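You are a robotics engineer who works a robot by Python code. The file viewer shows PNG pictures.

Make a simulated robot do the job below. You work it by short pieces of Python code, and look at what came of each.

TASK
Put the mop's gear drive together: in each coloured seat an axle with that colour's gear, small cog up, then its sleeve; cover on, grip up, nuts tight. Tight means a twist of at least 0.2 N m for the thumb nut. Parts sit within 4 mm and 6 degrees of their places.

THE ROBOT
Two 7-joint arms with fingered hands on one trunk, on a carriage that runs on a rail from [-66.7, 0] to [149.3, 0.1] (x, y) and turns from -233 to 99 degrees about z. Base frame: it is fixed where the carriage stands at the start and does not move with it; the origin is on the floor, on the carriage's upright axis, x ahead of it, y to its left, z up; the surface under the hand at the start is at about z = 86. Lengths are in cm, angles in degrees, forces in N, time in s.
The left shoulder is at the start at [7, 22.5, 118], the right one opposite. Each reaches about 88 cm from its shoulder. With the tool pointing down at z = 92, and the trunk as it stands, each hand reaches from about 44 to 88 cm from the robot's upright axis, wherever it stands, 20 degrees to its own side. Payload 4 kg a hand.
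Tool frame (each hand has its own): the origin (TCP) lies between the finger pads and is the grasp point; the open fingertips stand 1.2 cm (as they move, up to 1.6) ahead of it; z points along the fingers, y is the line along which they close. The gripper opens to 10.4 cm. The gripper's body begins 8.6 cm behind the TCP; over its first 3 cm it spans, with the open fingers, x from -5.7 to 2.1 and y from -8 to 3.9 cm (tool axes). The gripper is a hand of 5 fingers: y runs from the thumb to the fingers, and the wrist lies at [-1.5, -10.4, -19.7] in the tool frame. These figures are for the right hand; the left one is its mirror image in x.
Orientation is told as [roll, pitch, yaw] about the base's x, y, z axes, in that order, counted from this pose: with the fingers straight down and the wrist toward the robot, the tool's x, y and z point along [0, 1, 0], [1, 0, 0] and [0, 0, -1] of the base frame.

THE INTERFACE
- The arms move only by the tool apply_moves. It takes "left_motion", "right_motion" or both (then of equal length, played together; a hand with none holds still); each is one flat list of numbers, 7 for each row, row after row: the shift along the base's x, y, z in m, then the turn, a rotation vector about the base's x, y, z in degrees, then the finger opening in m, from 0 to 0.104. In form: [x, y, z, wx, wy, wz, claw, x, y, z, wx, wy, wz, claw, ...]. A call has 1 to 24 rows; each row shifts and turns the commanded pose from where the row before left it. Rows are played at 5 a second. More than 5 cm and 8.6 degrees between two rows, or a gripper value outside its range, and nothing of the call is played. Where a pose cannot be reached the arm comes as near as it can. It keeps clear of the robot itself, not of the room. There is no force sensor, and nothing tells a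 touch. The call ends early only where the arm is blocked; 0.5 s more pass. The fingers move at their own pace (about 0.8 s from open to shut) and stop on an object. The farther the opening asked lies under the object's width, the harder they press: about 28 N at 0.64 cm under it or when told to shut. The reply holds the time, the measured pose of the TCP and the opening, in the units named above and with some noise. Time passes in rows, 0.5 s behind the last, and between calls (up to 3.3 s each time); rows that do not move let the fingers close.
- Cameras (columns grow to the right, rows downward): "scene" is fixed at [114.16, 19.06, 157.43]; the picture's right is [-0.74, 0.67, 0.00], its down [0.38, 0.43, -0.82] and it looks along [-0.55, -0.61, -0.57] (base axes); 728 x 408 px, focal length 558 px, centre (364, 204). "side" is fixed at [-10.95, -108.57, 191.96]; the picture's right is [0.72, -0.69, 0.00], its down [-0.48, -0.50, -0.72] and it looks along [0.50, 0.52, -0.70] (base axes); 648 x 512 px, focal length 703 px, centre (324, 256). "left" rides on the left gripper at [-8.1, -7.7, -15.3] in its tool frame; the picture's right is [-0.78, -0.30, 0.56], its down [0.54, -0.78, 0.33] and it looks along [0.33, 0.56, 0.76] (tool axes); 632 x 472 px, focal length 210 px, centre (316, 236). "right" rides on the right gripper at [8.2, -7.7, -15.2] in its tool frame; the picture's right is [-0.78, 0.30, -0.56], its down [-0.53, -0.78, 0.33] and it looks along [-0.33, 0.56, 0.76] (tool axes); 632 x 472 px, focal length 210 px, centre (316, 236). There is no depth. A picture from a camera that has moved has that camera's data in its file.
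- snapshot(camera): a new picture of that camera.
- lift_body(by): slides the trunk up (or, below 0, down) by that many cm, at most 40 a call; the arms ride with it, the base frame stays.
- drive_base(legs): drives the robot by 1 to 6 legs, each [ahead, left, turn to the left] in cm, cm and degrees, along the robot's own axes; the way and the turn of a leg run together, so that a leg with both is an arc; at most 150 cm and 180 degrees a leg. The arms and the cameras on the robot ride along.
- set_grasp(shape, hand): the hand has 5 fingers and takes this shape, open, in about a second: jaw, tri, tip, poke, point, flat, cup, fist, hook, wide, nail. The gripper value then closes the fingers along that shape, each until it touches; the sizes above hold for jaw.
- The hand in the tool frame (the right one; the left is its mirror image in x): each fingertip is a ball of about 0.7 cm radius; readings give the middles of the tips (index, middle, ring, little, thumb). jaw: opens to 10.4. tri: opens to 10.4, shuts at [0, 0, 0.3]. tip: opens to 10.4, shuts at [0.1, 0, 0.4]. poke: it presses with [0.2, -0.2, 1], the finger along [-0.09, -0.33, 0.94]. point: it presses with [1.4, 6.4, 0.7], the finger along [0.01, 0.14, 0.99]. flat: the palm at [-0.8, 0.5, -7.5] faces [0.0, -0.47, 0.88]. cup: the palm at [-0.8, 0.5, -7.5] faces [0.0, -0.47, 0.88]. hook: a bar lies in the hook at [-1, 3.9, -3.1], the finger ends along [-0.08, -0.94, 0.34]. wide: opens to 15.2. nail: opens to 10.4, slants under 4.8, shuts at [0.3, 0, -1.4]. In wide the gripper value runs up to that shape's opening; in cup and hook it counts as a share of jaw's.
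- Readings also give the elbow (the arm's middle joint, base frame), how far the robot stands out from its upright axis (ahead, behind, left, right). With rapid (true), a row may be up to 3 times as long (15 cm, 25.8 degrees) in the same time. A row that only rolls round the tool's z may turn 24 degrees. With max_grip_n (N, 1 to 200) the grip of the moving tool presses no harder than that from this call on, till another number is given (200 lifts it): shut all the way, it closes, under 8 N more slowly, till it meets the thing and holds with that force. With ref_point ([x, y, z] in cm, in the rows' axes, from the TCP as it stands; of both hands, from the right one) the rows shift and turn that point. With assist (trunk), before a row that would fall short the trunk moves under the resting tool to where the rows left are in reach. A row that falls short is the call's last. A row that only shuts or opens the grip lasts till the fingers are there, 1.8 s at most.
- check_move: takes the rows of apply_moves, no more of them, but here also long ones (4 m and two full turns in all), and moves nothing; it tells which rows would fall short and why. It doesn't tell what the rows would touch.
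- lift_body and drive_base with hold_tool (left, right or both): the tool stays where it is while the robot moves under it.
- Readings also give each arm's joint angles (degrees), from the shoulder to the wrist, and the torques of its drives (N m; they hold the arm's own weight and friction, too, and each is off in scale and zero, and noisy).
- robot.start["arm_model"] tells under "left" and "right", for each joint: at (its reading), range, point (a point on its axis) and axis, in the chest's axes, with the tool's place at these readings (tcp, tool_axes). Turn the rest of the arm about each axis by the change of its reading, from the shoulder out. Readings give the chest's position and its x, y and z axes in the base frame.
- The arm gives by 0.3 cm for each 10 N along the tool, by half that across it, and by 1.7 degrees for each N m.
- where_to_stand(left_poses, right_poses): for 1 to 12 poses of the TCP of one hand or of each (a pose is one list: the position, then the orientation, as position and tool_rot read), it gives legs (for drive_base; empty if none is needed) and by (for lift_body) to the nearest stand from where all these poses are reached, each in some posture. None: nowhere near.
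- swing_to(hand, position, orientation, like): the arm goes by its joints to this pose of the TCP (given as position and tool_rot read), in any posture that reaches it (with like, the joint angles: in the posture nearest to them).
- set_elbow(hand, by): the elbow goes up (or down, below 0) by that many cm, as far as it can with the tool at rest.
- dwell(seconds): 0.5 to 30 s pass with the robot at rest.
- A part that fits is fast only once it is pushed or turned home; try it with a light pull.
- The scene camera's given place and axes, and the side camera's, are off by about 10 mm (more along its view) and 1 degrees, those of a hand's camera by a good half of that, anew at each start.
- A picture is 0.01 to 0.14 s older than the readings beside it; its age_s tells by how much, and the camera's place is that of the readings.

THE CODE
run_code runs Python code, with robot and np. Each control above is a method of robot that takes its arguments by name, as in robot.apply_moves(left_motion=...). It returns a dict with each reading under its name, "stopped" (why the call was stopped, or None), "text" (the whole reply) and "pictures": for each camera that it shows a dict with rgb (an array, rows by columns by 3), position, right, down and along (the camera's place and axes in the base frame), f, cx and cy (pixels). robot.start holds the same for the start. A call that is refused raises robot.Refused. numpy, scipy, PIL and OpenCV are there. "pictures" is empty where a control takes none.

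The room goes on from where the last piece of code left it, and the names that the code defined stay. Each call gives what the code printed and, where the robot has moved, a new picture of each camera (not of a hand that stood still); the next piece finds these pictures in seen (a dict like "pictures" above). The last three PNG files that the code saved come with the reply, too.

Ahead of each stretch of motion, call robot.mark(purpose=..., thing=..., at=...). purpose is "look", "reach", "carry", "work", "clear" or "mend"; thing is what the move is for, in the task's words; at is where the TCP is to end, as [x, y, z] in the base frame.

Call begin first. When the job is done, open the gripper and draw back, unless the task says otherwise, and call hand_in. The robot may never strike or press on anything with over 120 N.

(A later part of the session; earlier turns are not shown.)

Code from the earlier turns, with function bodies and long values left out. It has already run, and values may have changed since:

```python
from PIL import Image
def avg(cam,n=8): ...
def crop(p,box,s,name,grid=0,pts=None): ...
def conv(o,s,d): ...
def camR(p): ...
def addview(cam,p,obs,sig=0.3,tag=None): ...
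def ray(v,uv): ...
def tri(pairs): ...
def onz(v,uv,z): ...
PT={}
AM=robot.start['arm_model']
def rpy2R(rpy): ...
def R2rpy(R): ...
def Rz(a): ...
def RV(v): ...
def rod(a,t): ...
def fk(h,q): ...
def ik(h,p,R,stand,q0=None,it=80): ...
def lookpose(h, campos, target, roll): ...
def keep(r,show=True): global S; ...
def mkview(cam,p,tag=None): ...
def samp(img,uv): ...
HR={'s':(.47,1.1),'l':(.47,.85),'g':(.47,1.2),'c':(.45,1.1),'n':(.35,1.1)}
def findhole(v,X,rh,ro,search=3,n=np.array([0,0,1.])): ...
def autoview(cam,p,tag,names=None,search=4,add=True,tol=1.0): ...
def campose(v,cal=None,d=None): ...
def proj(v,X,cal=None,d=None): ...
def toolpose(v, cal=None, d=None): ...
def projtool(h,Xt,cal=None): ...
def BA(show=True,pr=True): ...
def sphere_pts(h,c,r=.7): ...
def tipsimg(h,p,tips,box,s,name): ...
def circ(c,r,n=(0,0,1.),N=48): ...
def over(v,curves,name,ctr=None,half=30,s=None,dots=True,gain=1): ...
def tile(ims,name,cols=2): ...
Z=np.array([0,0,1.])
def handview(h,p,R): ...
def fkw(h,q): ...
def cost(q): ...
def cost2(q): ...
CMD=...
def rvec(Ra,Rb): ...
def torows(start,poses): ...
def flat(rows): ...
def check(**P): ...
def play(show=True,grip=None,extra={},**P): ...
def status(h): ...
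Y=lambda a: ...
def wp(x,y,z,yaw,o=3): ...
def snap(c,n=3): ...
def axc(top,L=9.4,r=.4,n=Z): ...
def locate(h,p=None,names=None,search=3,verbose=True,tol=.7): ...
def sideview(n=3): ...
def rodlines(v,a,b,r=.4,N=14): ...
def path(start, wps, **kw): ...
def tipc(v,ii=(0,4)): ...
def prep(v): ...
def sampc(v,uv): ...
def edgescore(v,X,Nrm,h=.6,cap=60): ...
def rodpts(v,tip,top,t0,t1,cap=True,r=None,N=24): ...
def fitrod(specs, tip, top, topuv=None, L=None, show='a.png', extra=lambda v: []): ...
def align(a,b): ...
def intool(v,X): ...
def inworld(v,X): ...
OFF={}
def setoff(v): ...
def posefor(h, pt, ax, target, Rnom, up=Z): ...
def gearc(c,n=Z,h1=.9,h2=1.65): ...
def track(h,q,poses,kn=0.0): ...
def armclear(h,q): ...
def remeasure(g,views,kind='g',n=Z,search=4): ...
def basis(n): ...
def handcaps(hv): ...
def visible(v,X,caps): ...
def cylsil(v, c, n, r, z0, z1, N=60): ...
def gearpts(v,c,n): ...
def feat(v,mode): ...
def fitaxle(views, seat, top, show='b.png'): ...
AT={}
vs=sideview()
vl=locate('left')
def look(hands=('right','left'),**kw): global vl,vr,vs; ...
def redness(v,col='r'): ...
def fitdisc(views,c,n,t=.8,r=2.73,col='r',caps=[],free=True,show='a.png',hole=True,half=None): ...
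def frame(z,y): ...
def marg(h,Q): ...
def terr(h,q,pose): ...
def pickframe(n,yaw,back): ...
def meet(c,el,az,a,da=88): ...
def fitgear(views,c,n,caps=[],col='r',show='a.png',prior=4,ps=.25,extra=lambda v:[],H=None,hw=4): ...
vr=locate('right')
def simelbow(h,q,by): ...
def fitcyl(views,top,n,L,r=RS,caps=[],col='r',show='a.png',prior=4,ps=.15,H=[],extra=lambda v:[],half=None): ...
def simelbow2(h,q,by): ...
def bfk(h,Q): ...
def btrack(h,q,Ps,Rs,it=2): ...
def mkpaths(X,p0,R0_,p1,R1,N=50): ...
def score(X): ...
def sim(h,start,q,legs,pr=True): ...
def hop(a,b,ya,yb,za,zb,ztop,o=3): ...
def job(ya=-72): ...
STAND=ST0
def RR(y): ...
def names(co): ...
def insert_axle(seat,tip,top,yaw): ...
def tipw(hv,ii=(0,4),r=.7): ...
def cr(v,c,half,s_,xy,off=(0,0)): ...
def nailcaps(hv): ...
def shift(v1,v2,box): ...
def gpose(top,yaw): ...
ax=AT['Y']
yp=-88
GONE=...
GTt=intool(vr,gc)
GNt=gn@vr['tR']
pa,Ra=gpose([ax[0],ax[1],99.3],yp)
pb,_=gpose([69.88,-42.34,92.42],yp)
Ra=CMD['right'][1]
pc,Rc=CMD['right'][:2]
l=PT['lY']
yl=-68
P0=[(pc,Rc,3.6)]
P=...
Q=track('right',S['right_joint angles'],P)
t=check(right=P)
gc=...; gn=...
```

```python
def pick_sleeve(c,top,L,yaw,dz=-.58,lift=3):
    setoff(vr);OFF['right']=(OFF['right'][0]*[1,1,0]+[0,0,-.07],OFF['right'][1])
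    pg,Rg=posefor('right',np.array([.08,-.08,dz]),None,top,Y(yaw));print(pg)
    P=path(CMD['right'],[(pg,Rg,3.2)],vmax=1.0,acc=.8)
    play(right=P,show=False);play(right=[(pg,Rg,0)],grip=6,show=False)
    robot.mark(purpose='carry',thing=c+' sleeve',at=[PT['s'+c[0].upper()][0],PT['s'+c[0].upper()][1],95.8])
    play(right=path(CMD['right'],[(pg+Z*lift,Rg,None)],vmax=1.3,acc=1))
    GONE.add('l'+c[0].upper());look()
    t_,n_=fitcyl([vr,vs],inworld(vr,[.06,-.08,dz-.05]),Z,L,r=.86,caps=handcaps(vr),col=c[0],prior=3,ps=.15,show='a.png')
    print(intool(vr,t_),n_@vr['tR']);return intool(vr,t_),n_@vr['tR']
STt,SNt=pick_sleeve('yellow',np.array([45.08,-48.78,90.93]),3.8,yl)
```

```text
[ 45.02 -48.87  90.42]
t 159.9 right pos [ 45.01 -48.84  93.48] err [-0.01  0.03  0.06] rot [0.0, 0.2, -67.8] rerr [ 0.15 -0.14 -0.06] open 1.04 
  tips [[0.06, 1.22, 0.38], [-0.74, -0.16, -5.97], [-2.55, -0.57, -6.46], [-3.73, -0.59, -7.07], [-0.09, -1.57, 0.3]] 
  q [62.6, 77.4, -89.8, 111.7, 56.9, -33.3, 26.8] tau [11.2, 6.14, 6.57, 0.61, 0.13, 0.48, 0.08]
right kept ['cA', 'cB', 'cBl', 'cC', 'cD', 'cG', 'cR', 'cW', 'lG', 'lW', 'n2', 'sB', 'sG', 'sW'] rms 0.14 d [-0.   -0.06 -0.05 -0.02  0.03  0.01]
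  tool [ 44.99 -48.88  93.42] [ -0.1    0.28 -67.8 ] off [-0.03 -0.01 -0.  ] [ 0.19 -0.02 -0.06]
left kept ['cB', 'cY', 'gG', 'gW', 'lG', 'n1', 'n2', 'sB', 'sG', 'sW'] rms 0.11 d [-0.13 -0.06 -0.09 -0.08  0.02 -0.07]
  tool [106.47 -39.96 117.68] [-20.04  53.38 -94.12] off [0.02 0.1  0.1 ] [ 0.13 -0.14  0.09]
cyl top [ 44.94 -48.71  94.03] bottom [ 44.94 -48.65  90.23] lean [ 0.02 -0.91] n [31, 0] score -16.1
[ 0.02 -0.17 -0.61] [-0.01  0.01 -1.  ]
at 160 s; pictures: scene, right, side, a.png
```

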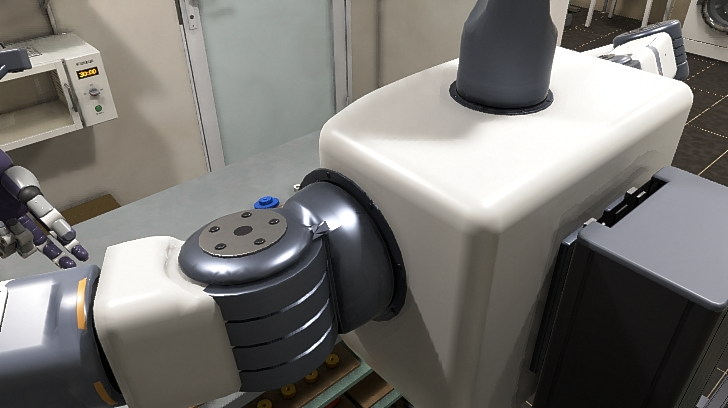

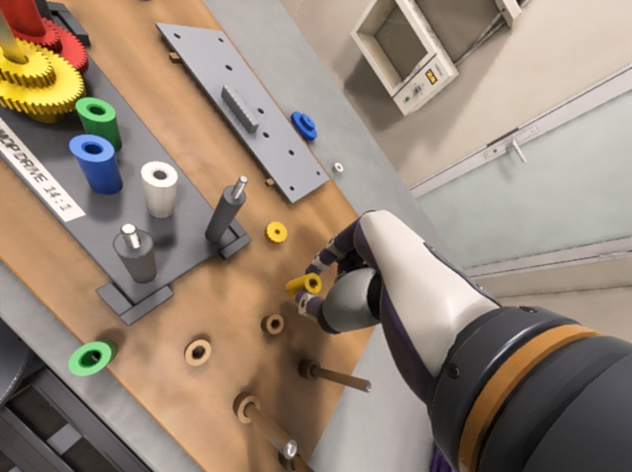

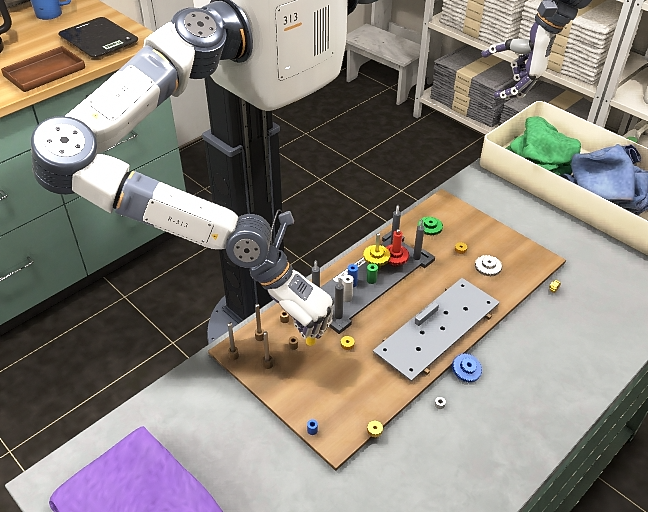

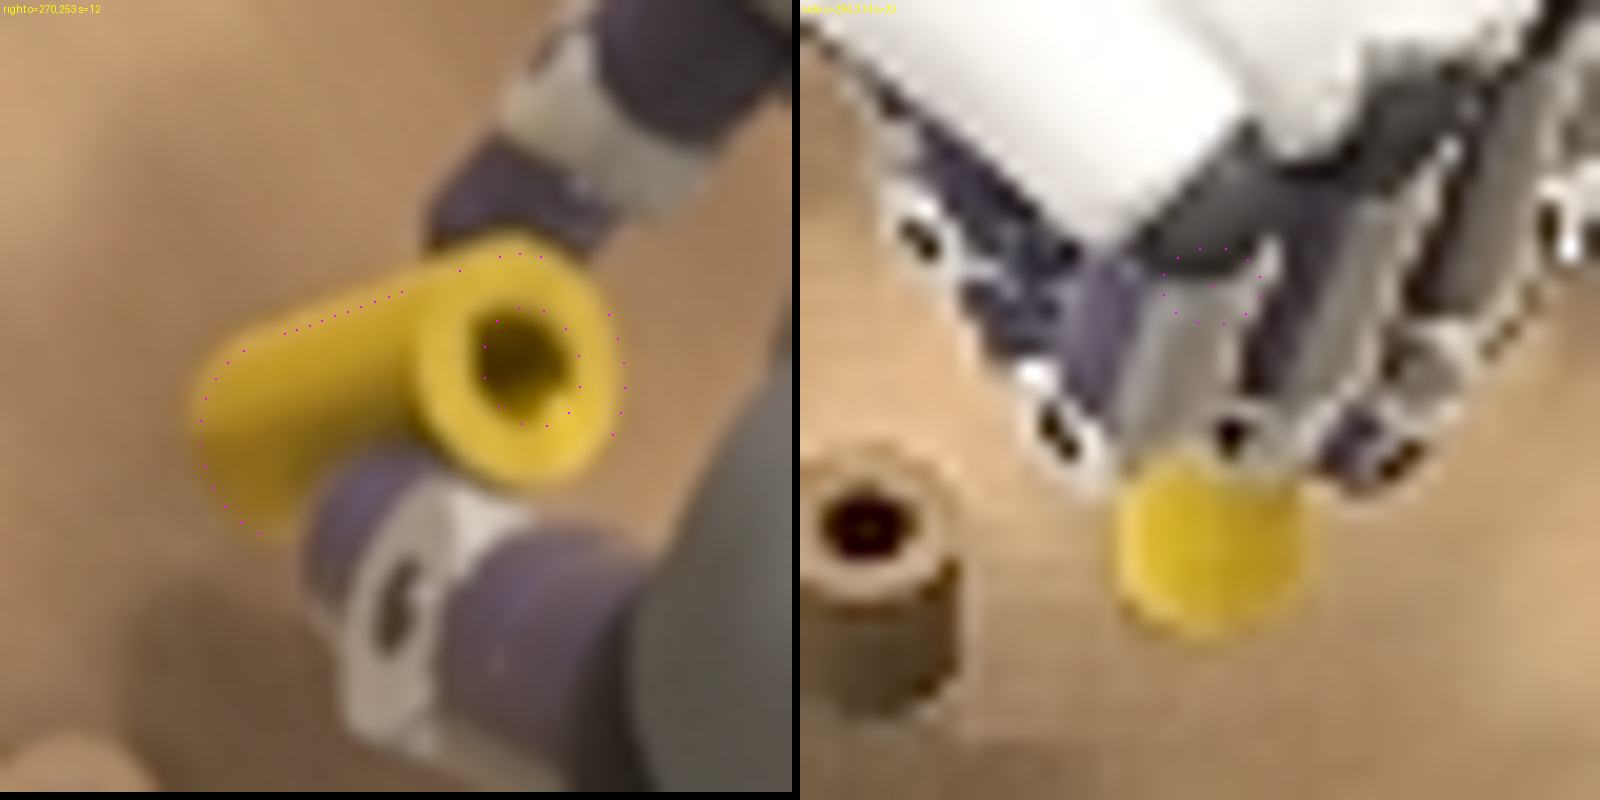

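```python
STt=np.array([.06,-.14,-.6]);SNt=np.array([0,.005,-1.]);Ls=3.8;ax=fitaxle([vl,vs],PT['sY'],AT['Y'],show=None)*.4+AT['Y']*.6
OFF['right']=(np.array([.06,-.03,-.12]),np.eye(3))
def spose(bot,yaw): return posefor('right',STt-SNt*Ls,SNt,bot,Y(yaw))
def run(P,mm=3):
    Q=track('right',S['right_joint angles'],P);t=check(right=P);ac=min(armclear('right',q)[0] for q in Q)
    print(len(P),Q[-1].round(),'marg %.1f j2 %.0f clear %.1f'%(marg('right',Q),Q[:,1].max(),ac),t[:150].split('\n')[0])
    ok=t.startswith('every row') and marg('right',Q)>mm and ac>1
    if ok: play(right=P)
    return ok
P=path(CMD['right'],[(*spose([46,-49.5,97],-68),None),(*spose([54.5,-49.3,100],-70),None),(*spose([ax[0]-1,ax[1]-.4,100],-78),None),(*spose([ax[0],ax[1],98.7],-78),None)],vmax=3.6)
if run(P):
    look()
    top,nn=fitcyl([vr,vl,vs],inworld(vr,STt),vr['tR']@SNt,Ls,r=.88,caps=handcaps(vr),col='y',prior=3,ps=.15,show='a.png')
    a=fitaxle([vr,vl,vs],PT['sY'],ax,show='b.png')
```

```text
axle top [ 69.84 -42.44  97.43] from seat [-0.04 -0.12  6.69]
12 [ 69.  44. -86. 136.  34. -86.  80.] marg 7.9 j2 79 clear 8.1 every row is in reach
t 162.7 right pos [ 69.89 -42.56 102.03] err [ 0.11 -0.02  0.01] rot [0.3, -0.2, -77.9] rerr [ 0.15 -0.28  0.1 ] open 1.04 
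  tips [[0.06, 1.22, 0.38], [-0.74, -0.16, -5.97], [-2.55, -0.57, -6.46], [-3.73, -0.59, -7.07], [-0.09, -1.57, 0.3]] 
  q [70.2, 43.6, -87.6, 135.4, 35.4, -85.1, 80.2] tau [13.9, 2.16, 5.1, 1.4, -0.37, 0.16, 0.1]
right kept ['cA', 'cB', 'cG', 'cR', 'cY', 'gG', 'gW', 'lG', 'n1'] rms 0.12 d [-0.11 -0.06 -0.08  0.08 -0.05 -0.05]
  tool [ 69.78 -42.58 101.97] [  0.06  -0.05 -77.93] off [ 0.   -0.04 -0.05] [ 0.25 -0.01  0.07]
left kept ['cB', 'cY', 'gG', 'gW', 'n1', 'n2', 'sG'] rms 0.10 d [-0.11 -0.   -0.06 -0.   -0.03 -0.05]
  tool [106.47 -39.93 117.65] [-20.    53.29 -94.14] off [0.03 0.13 0.08] [ 0.03 -0.16  0.04]
cyl top [ 69.76 -42.41 102.57] bottom [ 69.79 -42.44  98.77] lean [-0.54  0.45] n [32, 36, 19] score -75.3
axle top [ 69.84 -42.4   97.3 ] from seat [-0.04 -0.08  6.55]
at 163 s; pictures: scene, right, side, a.png, b.png
```

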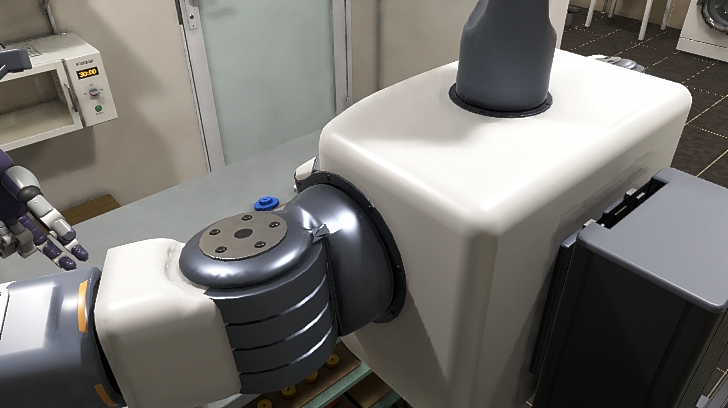

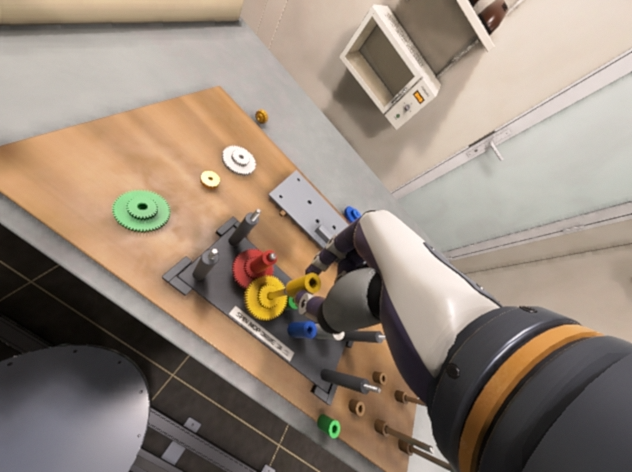

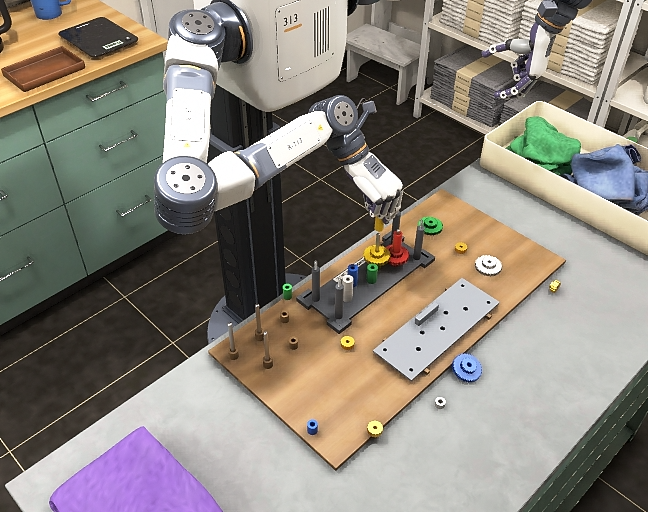

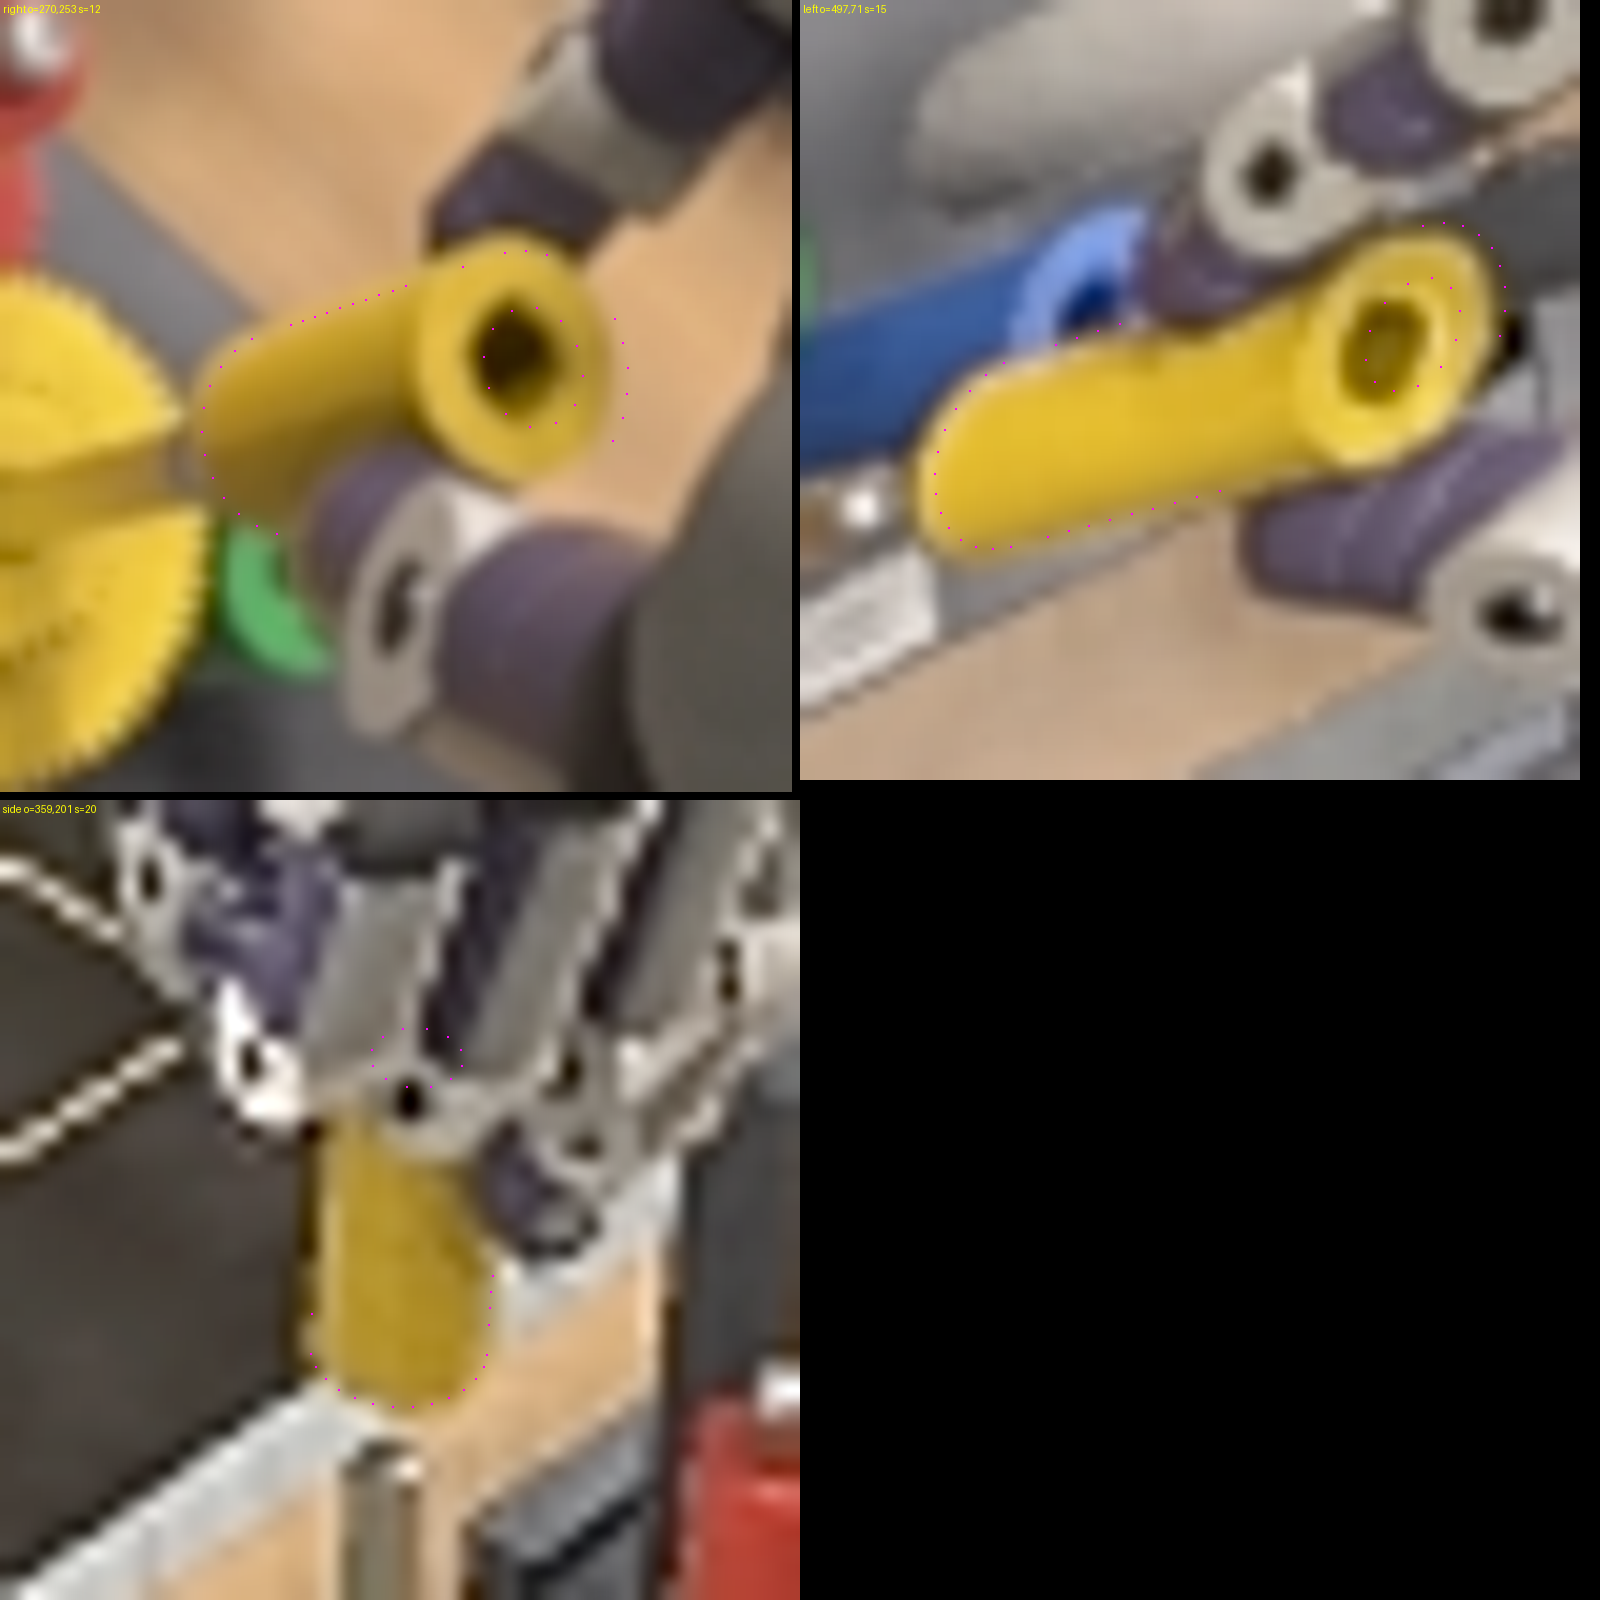

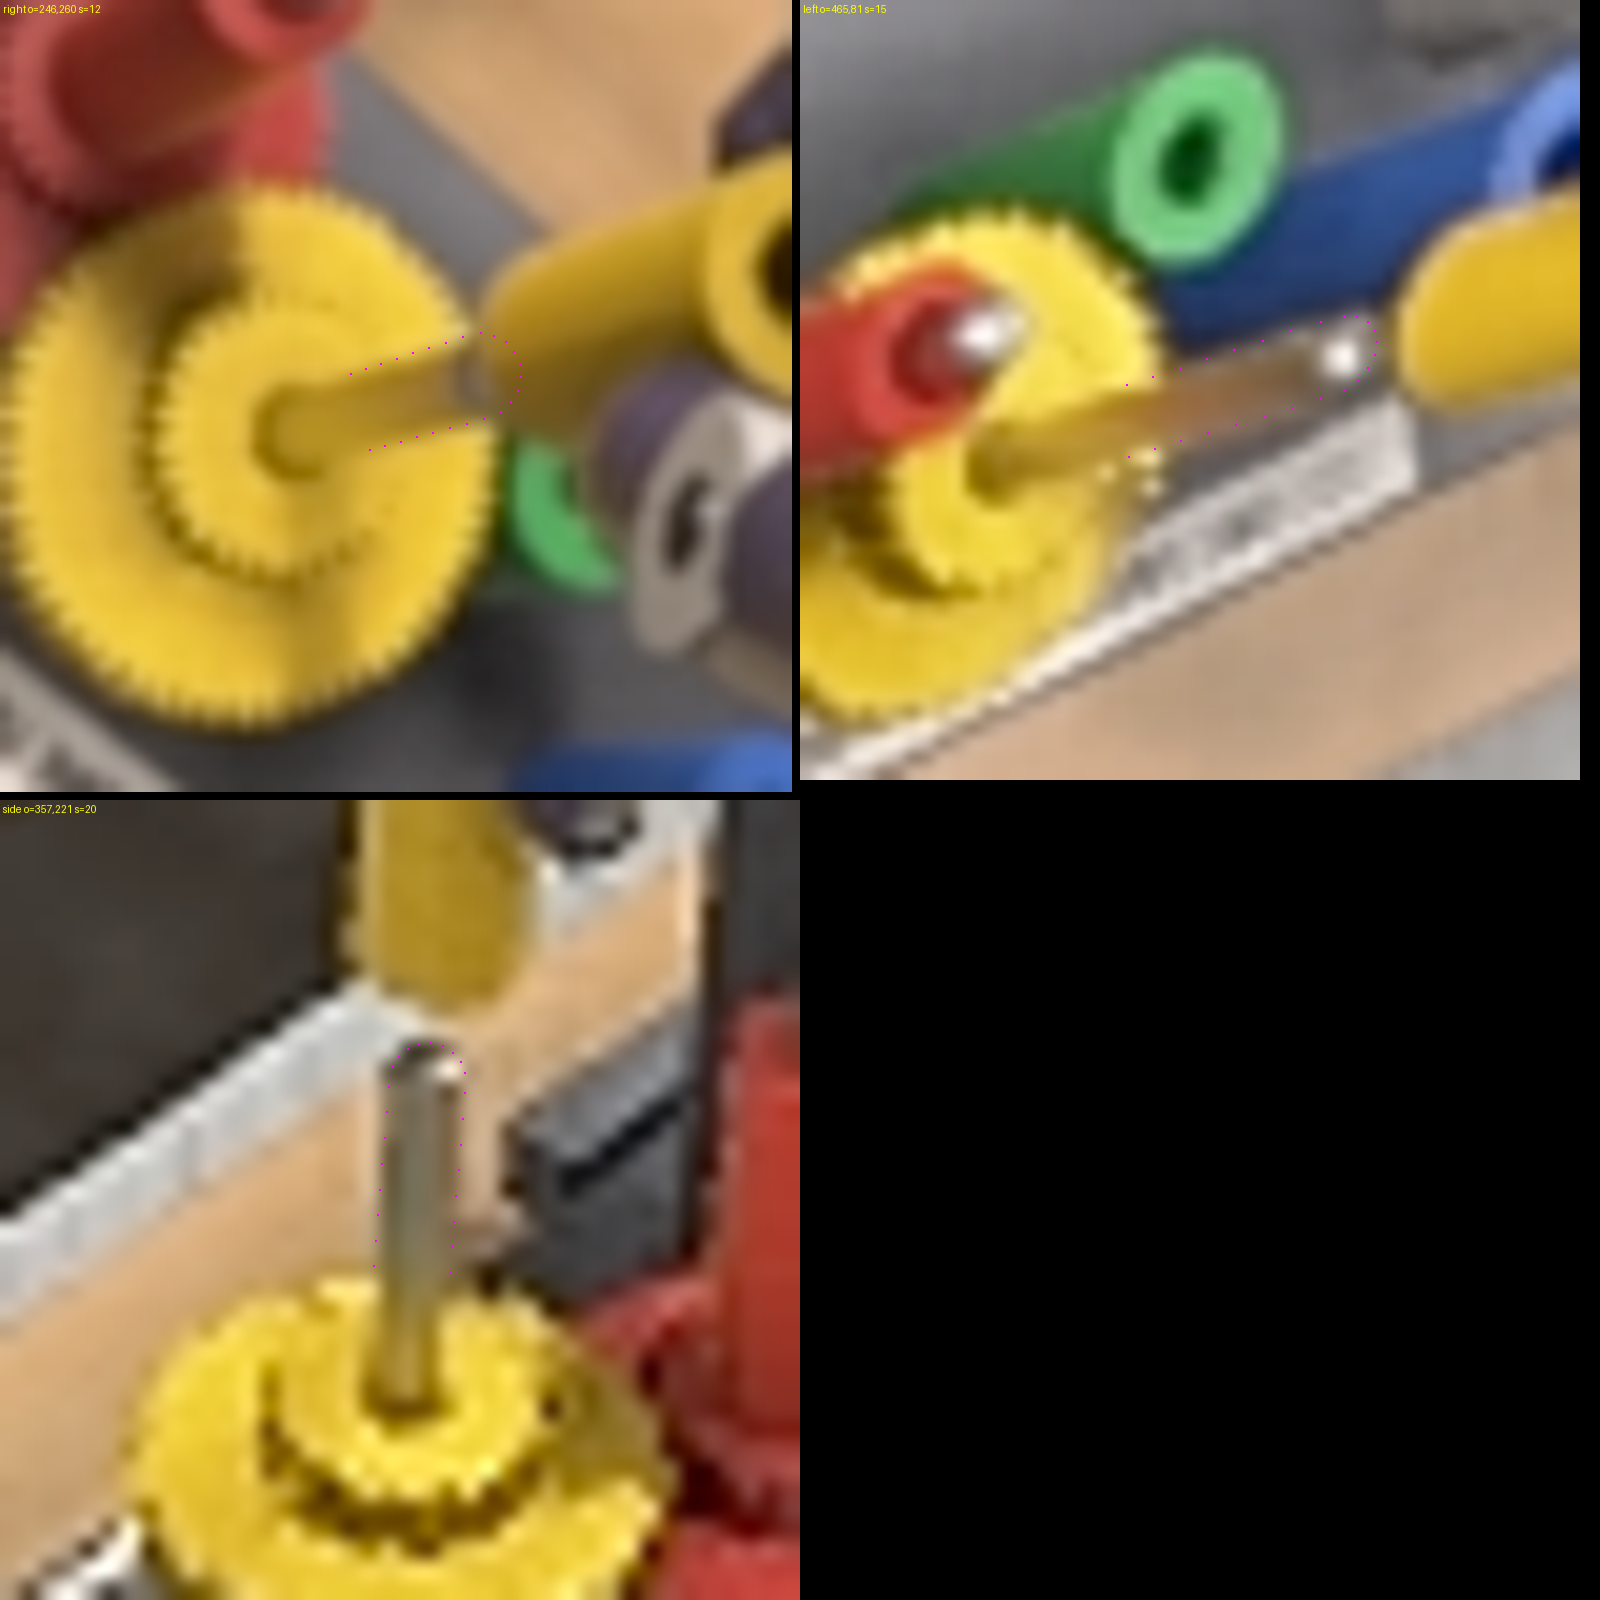

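```python
def holepx(kind='l',X=None,search=5):
    v=mkview('right',snap('right'));v['tp'],v['tR']=toolpose(v)
    o=findhole(v,inworld(v,X),*HR[kind],search=search);return None if o is None else o[0]
def put_sleeve(dxy,bot,zend,col,L):
    u0=holepx('l',STt);pc,Rc=CMD['right'][:2];p1_=pc+[dxy[0],dxy[1],-.6];d1=min(bot-96.3,bot-zend-.3)
    p2_=pc+[dxy[0],dxy[1],-d1];p3_=pc+[dxy[0],dxy[1],zend-bot]
    play(right=[(p1_,Rc,0)]+path([p1_,Rc,0],[(p2_,Rc,None)],vmax=.7,acc=.7),show=False)
    u1=holepx('l',STt);print('hole',u0,u1)
    if u1 is None or np.linalg.norm(u1-u0)>1.6: print('shifted');status('right');return False
    play(right=path(CMD['right'],[(p3_,Rc,None)],vmax=1.1,acc=.8),show=False)
    robot.mark(purpose='clear',thing=col+' sleeve',at=list(p3_))
    play(right=[(p3_,Rc,3.2)]);look()
    s_=PT['s'+col[0].upper()]
    fitcyl([vr,vl],np.array([s_[0],s_[1],96.3]),Z,L,r=.88,caps=handcaps(vr),col=col[0],prior=2,ps=.2,show='a.png');return True
put_sleeve([.02,.04],98.68,92.6,'yellow',3.8)
```

```text
hole [313.23 282.83] [313.27 282.01]
t 166.8 right pos [ 69.79 -42.42  95.88] err [-0.01  0.08 -0.06] rot [0.3, -0.1, -77.9] rerr [ 0.24 -0.25  0.1 ] open 3.39 
  tips [[0.01, 2.39, 0.46], [-0.88, -0.4, -4.74], [-2.49, -0.66, -5.57], [-3.7, -0.74, -6.28], [-0.01, -2.35, 0.37]] 
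  q [63.8, 43.3, -92.9, 131.4, 25.3, -79.9, 81.6] tau [13.76, 2.16, 5.24, 2.49, -0.33, 0.09, 0.14]
right kept ['cA', 'cB', 'cR', 'cY', 'gG', 'gW', 'lG', 'n1', 'sG'] rms 0.25 d [ 0.01 -0.04 -0.02 -0.11  0.06 -0.05]
  tool [ 69.82 -42.43  95.88] [  0.01  -0.04 -77.91] off [ 0.02  0.07 -0.06] [0.24 0.04 0.09]
left kept ['cB', 'cY', 'gG', 'gW', 'n1', 'n2'] rms 0.05 d [-0.09 -0.   -0.03  0.03 -0.04 -0.05]
  tool [106.47 -39.91 117.62] [-20.04  53.26 -94.15] off [0.03 0.15 0.05] [ 0.   -0.14  0.06]
cyl top [ 69.84 -42.37  96.31] bottom [ 69.89 -42.25  92.51] lean [-0.8  -1.81] n [51, 58] score -62.5
at 167 s; pictures: scene, right, side, a.png
```

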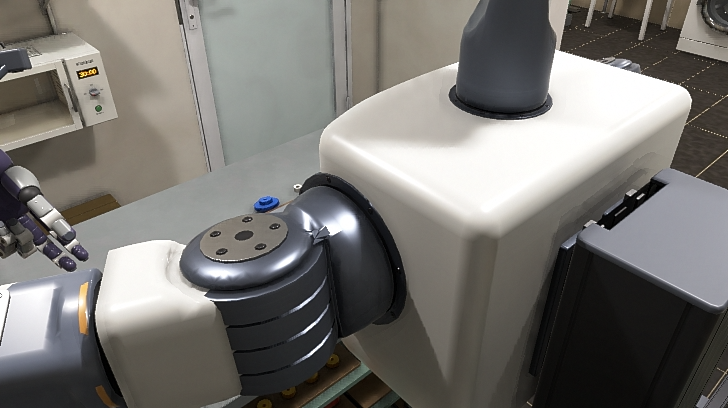

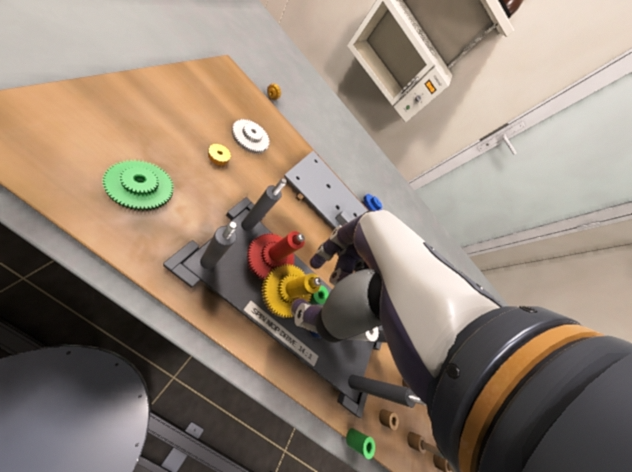

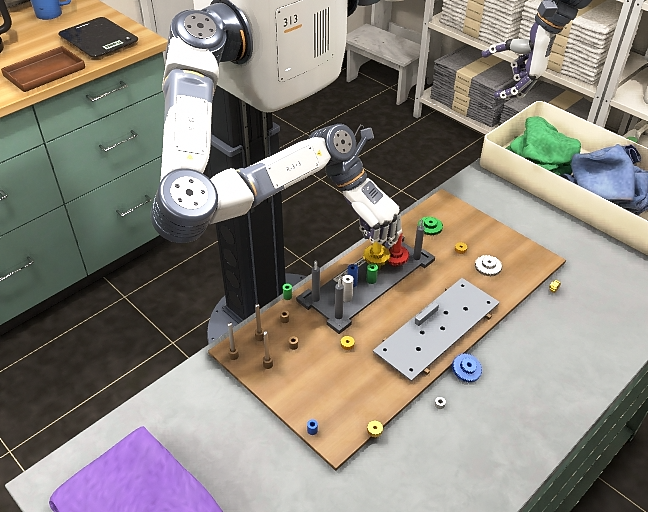

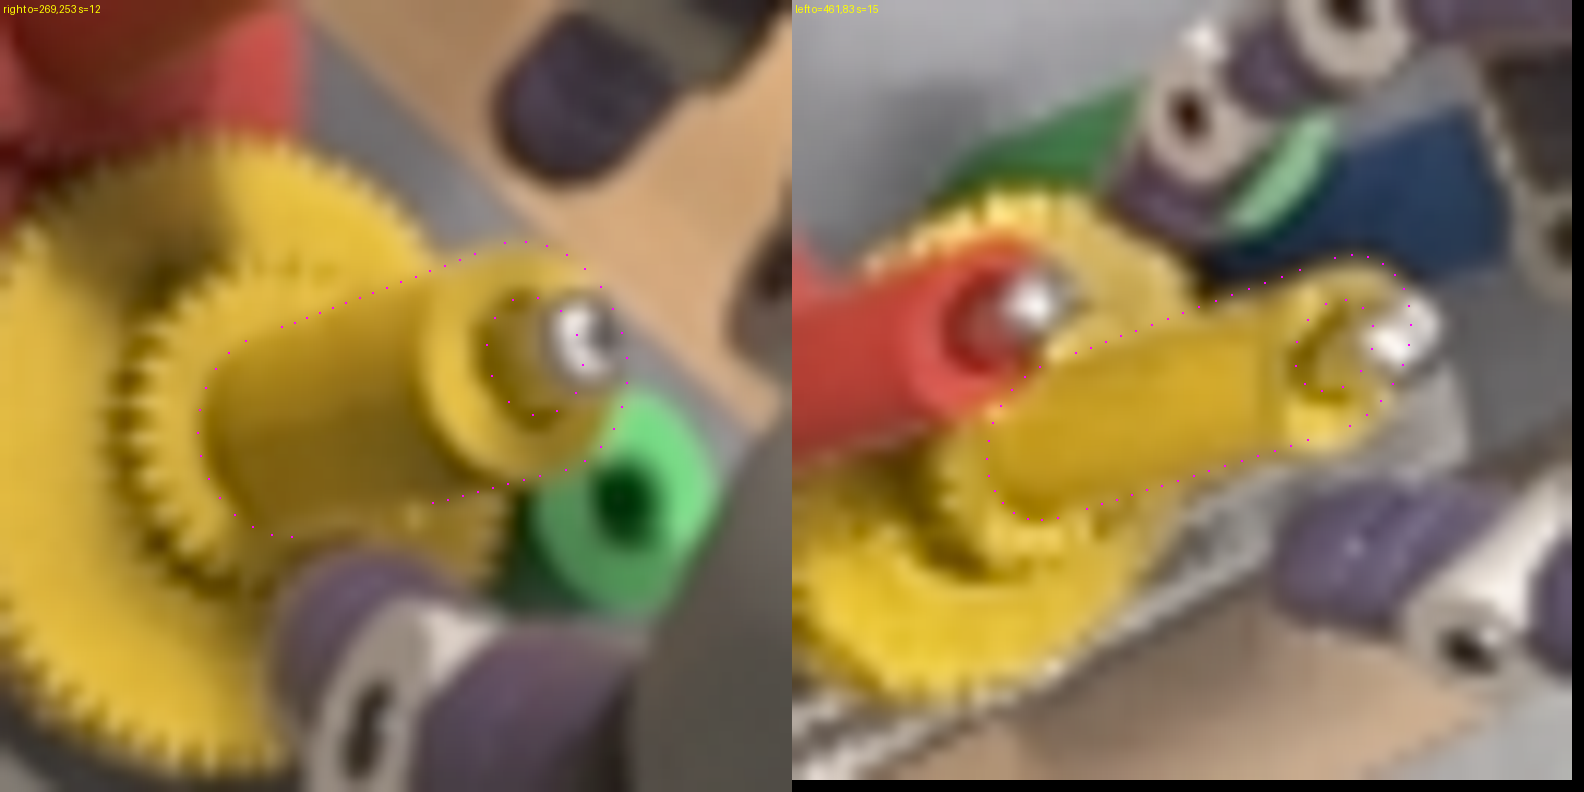

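```python
def handmodel(shape,o,sx=1):
    h=max(o,.3)/2;A=np.array
    if shape=='nail' and o<4.8:
        C=[(A([.25,h+.8,-1.35]),A([.2,h+2.3,-1.9]),.8),(A([.2,h+2.3,-1.9]),A([.7,h+3.3,-3.9]),.9),(A([.7,h+3.3,-3.9]),A([1.2,2.5,-8.]),1.),
           (A([.2,-h-.85,-1.47]),A([.05,-h-3.1,-2.24]),.9),(A([.05,-h-3.1,-2.24]),A([0,-h-2.3,-5.3]),1.1),(A([0,-h-2.1,-5.5]),A([-.2,-4,-8]),1.7)]
    else:
        C=[(A([.05,h+.75,.37]),A([.3,h*.9+1.7,-1.1]),.8),(A([.3,h*.9+1.7,-1.1]),A([.7,h*.6+3,-3.5]),.9),(A([.7,h*.6+3,-3.5]),A([1.2,2.5,-8.]),1.),
           (A([0,-h-.8,.3]),A([0,-h*.9-2.1,-1.6]),.9),(A([0,-h*.9-2.1,-1.6]),A([0,-h*.6-2.6,-4.8]),1.1),(A([0,-h*.6-2.6,-5.2]),A([-.2,-4,-8]),1.7)]
    for x_,dz,yp_ in((-.85,0,3.06),(-2.55,-.3,2.9),(-4.1,-1.0,2.3)):
        C+=[(A([x_,.2,-3.3+dz]),A([x_*1.04,yp_,-3.2+dz]),.85),(A([x_*1.04,yp_,-3.2+dz]),A([x_*1.15,2.2,-8]),1.),(A([x_,.2,-3.3+dz]),A([x_*.95,-.4,-5+dz]),.8)]
    for x_ in(.4,-1.8,-4): C+=[(A([x_,2,-9.]),A([x_*.8,-6,-13.5]),1.8)]
    C+=[(A([-1.5,-6.5,-14.5]),A([-1.5,-10.4,-19.7]),4.2),(A([8.2,-7.7,-15.2]),A([6,-10,-19]),2.6)]
    pts=[];rr=[]
    for a,b,r_ in C:
        for u in np.linspace(0,1,6): pts.append((a+(b-a)*u)*[sx,1,1]);rr.append(r_)
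    return np.array(pts),np.array(rr)
def obstacles(done,axles,cur=None):
    O={}
    for n in('pFL','pFR','pNL','pNR'): O[n]=(*PT[n][:2],.8,96.5);O[n+'s']=(*PT[n][:2],.35,98.5)
    for c in 'RYGBW':
        s_=PT['s'+c];O['s'+c]=(*s_[:2],1.1,s_[2]+.1)
        if c in done: O['w'+c]=(*s_[:2],2.85,s_[2]+.95);O['c'+c]=(*s_[:2],1.5,s_[2]+1.75);O['l'+c]=(*s_[:2],.9,96.35);O['x'+c]=(*s_[:2],.4,97.4)
    if cur: O['x'+cur]=(*PT['s'+cur][:2],.4,97.4)
    for n in axles: O[n]=(*PT[n][:2],.4,96.4)
    return O
def hclear(p,R,shape,o,O,sx=1):
    X,rr=handmodel(shape,o,sx);W=p+X@R.T;best=(99,None,None)
    for n,(x_,y_,r_,z_) in O.items():
        dr=np.hypot(W[:,0]-x_,W[:,1]-y_)-r_;dz=W[:,2]-z_
        d=np.where((dr>0)&(dz>0),np.hypot(dr,dz),np.maximum(dr,dz))-rr;k=d.argmin()
        if d[k]<best[0]: best=(round(float(d[k]),2),n,X[k].round(1).tolist())
    return best
def tiltax(t_): return np.array([np.sin(np.radians(t_)),0,-np.cos(np.radians(t_))])
for c,done in(('G','RY'),('B','RYG'),('W','RYGB')):
    O=obstacles(done,[]);O.pop('s'+c);s_=PT['s'+c];print(c)
    for yy in(-130,-115,-100,-90,-80,-70,-60,-50,-40,-30,-20,-10):
        o_=[]
        p,R=posefor('right',np.array([.35,-.15,-1.44]),tiltax(10),s_+Z*1.7,Y(yy));o_.append(min(hclear(p,R,'nail',2.2,O),hclear(p,R,'nail',3.4,O)))
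        p,R=posefor('right',np.array([.08,-.1,-.6]),None,[s_[0],s_[1],96.3],Y(yy));o_.append(hclear(p,R,'tip',3.2,O))
        print('  ',yy,o_)
```

```text
G
   -130 [(-0.08, 'lY', [0.0, -4.2, -2.2]), (0.06, 'lY', [0.0, -3.1, -0.8])]
   -115 [(0.72, 'cY', [0.2, -2.6, -1.5]), (0.78, 'lY', [0.0, -3.1, -0.8])]
   -100 [(0.98, 'wY', [0.2, -2.6, -1.5]), (1.52, 'lY', [0.0, -2.6, -0.1])]
   -90 [(1.14, 'wY', [0.2, -2.0, -1.5]), (1.93, 'lY', [0.0, -2.4, 0.3])]
   -80 [(1.17, 'sB', [0.2, -2.6, -1.5]), (2.33, 'lY', [0.0, -2.4, 0.3])]
   -70 [(0.76, 'sB', [0.2, -3.0, -1.6]), (2.36, 'sB', [0.0, -2.4, 0.3])]
   -60 [(0.41, 'sB', [0.2, -3.0, -1.6]), (2.2, 'sB', [0.0, -2.4, 0.3])]
   -50 [(0.18, 'sB', [0.2, -3.0, -1.6]), (2.1, 'sB', [0.0, -2.4, 0.3])]
   -40 [(0.09, 'sB', [0.2, -3.0, -1.6]), (2.04, 'sB', [0.0, -2.4, 0.3])]
   -30 [(0.09, 'sB', [0.2, -3.0, -1.6]), (1.81, 'lY', [0.3, 3.1, -1.1])]
   -20 [(0.15, 'sB', [0.2, -3.0, -1.6]), (1.26, 'lY', [0.3, 3.1, -1.1])]
   -10 [(0.35, 'sB', [0.2, -3.0, -1.6]), (0.72, 'lY', [0.3, 3.1, -1.1])]
B
   -130 [(0.17, 'sW', [0.2, 2.8, -1.5]), (1.3, 'sW', [0.0, 2.4, 0.4])]
   -115 [(0.63, 'sW', [0.2, 2.8, -1.5]), (1.56, 'sW', [0.0, 2.4, 0.4])]
   -100 [(1.28, 'sW', [0.2, 2.5, -1.4]), (1.97, 'sW', [0.0, 2.4, 0.4])]
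   -90 [(1.08, 'wG', [0.2, 1.9, -1.4]), (1.89, 'lG', [0.3, 3.1, -1.1])]
   -80 [(0.92, 'wG', [0.2, 2.5, -1.4]), (1.35, 'lG', [0.3, 3.1, -1.1])]
   -70 [(0.81, 'cG', [0.2, 2.5, -1.4]), (0.8, 'lG', [0.3, 3.1, -1.1])]
   -60 [(0.46, 'cG', [0.2, 2.5, -1.4]), (0.29, 'lG', [0.3, 3.1, -1.1])]
   -50 [(-0.19, 'lG', [0.5, 4.0, -3.1]), (-0.12, 'lG', [0.3, 3.1, -1.1])]
   -40 [(-0.91, 'lG', [0.5, 4.0, -3.1]), (-0.42, 'xG', [0.4, 3.3, -1.6])]
   -30 [(-1.55, 'lG', [0.3, 4.2, -2.3]), (-0.43, 'xG', [0.4, 3.3, -1.6])]
   -20 [(-1.31, 'lG', [0.2, 4.0, -1.9]), (-0.23, 'lG', [0.2, 3.0, -0.8])]
   -10 [(-1.13, 'lG', [-0.9, 3.1, -3.2]), (0.17, 'lG', [0.3, 3.1, -1.1])]
W
   -130 [(-0.26, 'pFR', [-0.9, 3.1, -3.2]), (0.08, 'lB', [0.0, -3.1, -0.8])]
   -115 [(-0.73, 'pFR', [-2.7, 2.9, -3.5]), (0.05, 'pFRs', [-2.7, 2.9, -3.5])]
   -100 [(-0.96, 'pFRs', [-2.8, 2.6, -5.3]), (0.29, 'pFRs', [-2.7, 2.9, -3.5])]
   -90 [(-0.79, 'pFRs', [-4.3, 2.3, -4.2]), (0.52, 'pFRs', [-4.3, 2.3, -4.2])]
   -80 [(-0.99, 'pFRs', [-4.2, 1.0, -4.3]), (0.71, 'pFRs', [-4.3, 2.3, -4.2])]
   -70 [(-0.99, 'pFRs', [-4.1, 0.2, -4.3]), (0.82, 'pFRs', [-4.1, 0.6, -4.3])]
   -60 [(-0.79, 'pFRs', [-4.0, -0.2, -5.3]), (0.92, 'pFRs', [-4.1, 0.2, -4.3])]
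   -50 [(-0.36, 'pNR', [0.0, -4.8, -2.2]), (1.1, 'pNR', [0.0, -3.5, -1.6])]
   -40 [(-0.13, 'pNR', [0.0, -4.8, -2.2]), (1.1, 'pNR', [0.0, -3.5, -1.6])]
   -30 [(0.47, 'pNR', [0.0, -4.8, -2.2]), (1.29, 'wB', [0.0, 2.4, 0.4])]
   -20 [(0.62, 'pFRs', [0.0, -3.8, -5.5]), (1.17, 'wB', [0.0, 2.4, 0.4])]
   -10 [(0.04, 'pFRs', [0.0, -3.8, -5.5]), (0.75, 'lB', [0.3, 3.1, -1.1])]
at 167 s; pictures: none, as the robot has not moved
```

```python
def TP(x,y,z,yaw,tilt=0,o=3):
    R_=Y(yaw) if not tilt else align(Y(yaw)@tiltax(tilt),Z)@Y(yaw);return (np.array([x,y,z],float),R_,o)
def job2(order=('a2','a5','a3'),ya=-68,ygs=(-45,-85,-45)):
    L=[];prev=(69.8,-42.5,-78,0)
    def add(name,p,yaw,z,ztop,tilt=0):
        nonlocal prev
        L.append((name,[TP(prev[0],prev[1],ztop,prev[2],prev[3]),TP(p[0],p[1],ztop,yaw,tilt),TP(p[0],p[1],z,yaw,tilt)]));prev=(p[0],p[1],yaw,tilt)
    for c,a,yg_,yp_,ys in zip('GBW',order,ygs,(-88,-95,-25),(-75,-92,-45)):
        s_=PT['s'+c]
        add(a,PT[a],ya,95.8,101);add('s'+c,s_,ys,96.5,105);add('g'+c,PT['g'+c],yg_,PT['g'+c][2]-1.6,101,11);add('s'+c,s_,yp_,s_[2]+.3,101,11)
        add('l'+c,PT['l'+c],ya,PT['l'+c][2]-.5,100.5);add('s'+c,s_,ys,96,102)
    add('cover',np.array([66,-58.5,0]),-90,89.5,101);add('coverp',np.array([66,-40,0]),-90,98,102)
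    return L
def simjob(L,dx,dz,q=None,cur=None):
    global STAND
    st=list(STAND)
    P=path(CMD['right'],[L[0][1][0]]);q=track('right',S['right_joint angles'],P)[-1]
    STAND=[st[0]+dx,st[1],st[2]+dz];cur=[P[-1][0]+[dx,0,dz],P[-1][1],3];out=[]
    try:
        for k,(name,w) in enumerate(L):
            P=path(cur,w[1:] if k==0 else w,vmax=4);Q=track('right',q,P);q=Q[-1];cur=list(P[-1]);e=np.linalg.norm(fkw('right',q)[0]-cur[0])
            rg_=np.array(AM['right']['range']);mm=np.minimum(Q-rg_[:,0],rg_[:,1]-Q).min(0)
            out.append('%s:%d(j%d)/%d%s'%(name,mm.min(),mm.argmin()+1,Q[:,1].max(),'!' if e>.05 else ''))
            if e>1: break
    finally: STAND=st
    print(dx,dz,' '.join(out),q.round())
for dx in(0,-8,-16):
    for dz in(0,5): simjob(job2(),dx,dz)
```

```text
0 0 a2:3(j4)/99 sG:4(j4)/102 gG:11(j4)/50 sG:10(j4)/53 lG:0(j4)/90 sG:0(j4)/92 a5:9(j4)/92 sB:2(j4)/94 gB:6(j4)/53 sB:5(j4)/60 lB:5(j4)/75 sB:5(j4)/75 a3:3(j4)/103 sW:13(j4)/105 gW:17(j4)/69 sW:32(j4)/64 lW:33(j4)/65 sW:17(j4)/69 cover:17(j4)/69 coverp:3(j4)/47 [ 60.  47. -89. 139.  24. -92.  90.]
0 5 a2:5(j4)/95 sG:7(j4)/98 gG:15(j4)/49 sG:14(j4)/52 lG:4(j4)/86 sG:2(j4)/88 a5:13(j4)/89 sB:5(j4)/92 gB:10(j4)/52 sB:10(j4)/58 lB:10(j4)/73 sB:9(j4)/72 a3:7(j4)/99 sW:16(j4)/102 gW:21(j4)/66 sW:32(j2)/63 lW:35(j4)/63 sW:21(j4)/66 cover:21(j4)/66 coverp:7(j4)/46 [  62.   46. -101.  134.   18.  -85.   96.]
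-8 0 a2:3(j4)/90 sG:2(j4)/92 gG:16(j4)/35 sG:15(j4)/37 lG:0(j4)/73 sG:0(j4)/74 a5:10(j4)/85 sB:4(j4)/87 gB:11(j4)/37 sB:9(j4)/43 lB:8(j4)/68 sB:10(j4)/67 a3:2(j4)/98 sW:8(j4)/100 gW:16(j4)/55 sW:22(j2)/54 lW:31(j4)/55 sW:16(j4)/55 cover:16(j4)/55 coverp:9(j4)/30 [ 70.  30. -98. 132.  29. -98. 102.]
-8 5 a2:5(j4)/86 sG:5(j4)/89 gG:20(j4)/34 sG:19(j4)/37 lG:1(j4)/70 sG:0(j4)/71 a5:14(j4)/82 sB:7(j4)/85 gB:15(j4)/37 sB:13(j4)/42 lB:13(j4)/65 sB:13(j4)/65 a3:6(j4)/94 sW:11(j4)/97 gW:17(j2)/53 sW:18(j2)/52 lW:35(j4)/52 sW:20(j4)/53 cover:20(j4)/52 coverp:13(j4)/30 [  68.   29. -105.  128.   23.  -92.  105.]
-16 0 a2:2(j4)/76 sG:0(j4)/78 gG:16(j2)/20 sG:16(j2)/22 lG:0(j4)/52 sG:0(j4)/53 a5:11(j4)/75 sB:7(j4)/77 gB:15(j6)/23 sB:16(j4)/27 lB:15(j4)/60 sB:17(j4)/60 a3:1(j4)/88 sW:3(j4)/90 gW:4(j2)/39 sW:5(j2)/42 lW:32(j4)/42 sW:19(j4)/40 cover:20(j4)/40 coverp:14(j6)/16 [  76.   13. -103.  122.   36.  -98.  111.]
-16 5 a2:5(j4)/73 sG:3(j4)/76 gG:14(j2)/20 sG:15(j2)/22 lG:2(j4)/51 sG:1(j4)/52 a5:14(j4)/72 sB:9(j4)/75 gB:17(j6)/23 sB:20(j4)/27 lB:19(j4)/58 sB:19(j6)/58 a3:6(j4)/84 sW:6(j4)/87 gW:0(j2)/38! [ 60. -23. -81.   2. 101. -32. -35.]
at 167 s; pictures: none, as the robot has not moved
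```

```python
for dx,dz in((0,8),(0,11),(-5,8),(-5,11)): simjob(job2(),dx,dz)
print(campose(vl)[1])
for d_ in([0,0,0],[0,0,8],[-5,0,8],[-8,0,8],[-5,0,11]):
    print(d_,[ (proj(vl,X-np.array(d_))).round().tolist() for X in (PT['sG']+Z*10,PT['sW'],PT['sW']+Z*8,PT['gG'],PT['gW'],PT['pFR'])])
Image.fromarray(vl['rgb']).resize((1264,944),Image.BICUBIC).save('a.png')
```

```text
0 8 a2:6(j4)/92 sG:9(j4)/95 gG:18(j4)/48 sG:17(j4)/51 lG:7(j4)/83 sG:5(j4)/85 a5:16(j4)/86 sB:8(j4)/90 gB:13(j4)/51 sB:13(j4)/57 lB:13(j4)/70 sB:12(j4)/68 a3:10(j4)/97 sW:18(j4)/101 gW:23(j4)/63 sW:29(j2)/60 lW:24(j4)/60 sW:24(j3)/62 cover:23(j4)/62 coverp:10(j4)/44 [  68.   44. -111.  130.   15.  -81.  104.]
0 11 a2:6(j4)/89 sG:12(j4)/92 gG:21(j4)/47 sG:20(j4)/50 lG:11(j4)/80 sG:9(j4)/82 a5:19(j4)/83 sB:11(j4)/87 gB:17(j4)/49 sB:17(j4)/54 lB:0(j3)/66 sB:0(j3)/139! [  79.   40. -132.  126.  164.   72.  -61.]
-5 8 a2:6(j4)/87 sG:8(j4)/91 gG:20(j4)/39 sG:19(j4)/42 lG:5(j4)/74 sG:3(j4)/76 a5:16(j4)/83 sB:9(j4)/86 gB:16(j4)/42 sB:15(j4)/47 lB:14(j4)/66 sB:14(j4)/64 a3:10(j4)/93 sW:15(j4)/98 gW:19(j2)/55 sW:20(j2)/53 lW:27(j4)/53 sW:21(j3)/53 cover:23(j4)/53 coverp:13(j4)/33 [  71.   32. -114.  127.   19.  -85.  110.]
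-5 11 a2:6(j4)/84 sG:11(j4)/88 gG:24(j4)/38 sG:23(j4)/41 lG:9(j4)/72 sG:7(j4)/73 a5:20(j4)/80 sB:12(j4)/83 gB:19(j4)/41 sB:19(j4)/46 lB:15(j3)/63 sB:7(j3)/64 a3:13(j4)/89 sW:17(j4)/94 gW:16(j2)/54 sW:17(j2)/51 lW:0(j4)/52! [ 58.   2. -85.   2. 120. -28. -50.]
[103.7  -49.05 134.05]
[0, 0, 0] [[554.0, 68.0], [540.0, 67.0], [603.0, 41.0], [380.0, 163.0], [353.0, 74.0], [607.0, 19.0]]
[0, 0, 8] [[501.0, 88.0], [498.0, 84.0], [540.0, 67.0], [368.0, 163.0], [344.0, 89.0], [546.0, 48.0]]
[-5, 0, 8] [[474.0, 102.0], [476.0, 96.0], [512.0, 82.0], [350.0, 173.0], [324.0, 101.0], [519.0, 62.0]]
[-8, 0, 8] [[458.0, 111.0], [462.0, 103.0], [496.0, 91.0], [339.0, 178.0], [312.0, 108.0], [503.0, 71.0]]
[-5, 0, 11] [[461.0, 107.0], [465.0, 100.0], [497.0, 88.0], [347.0, 172.0], [323.0, 105.0], [504.0, 70.0]]
at 167 s; pictures: a.png
```

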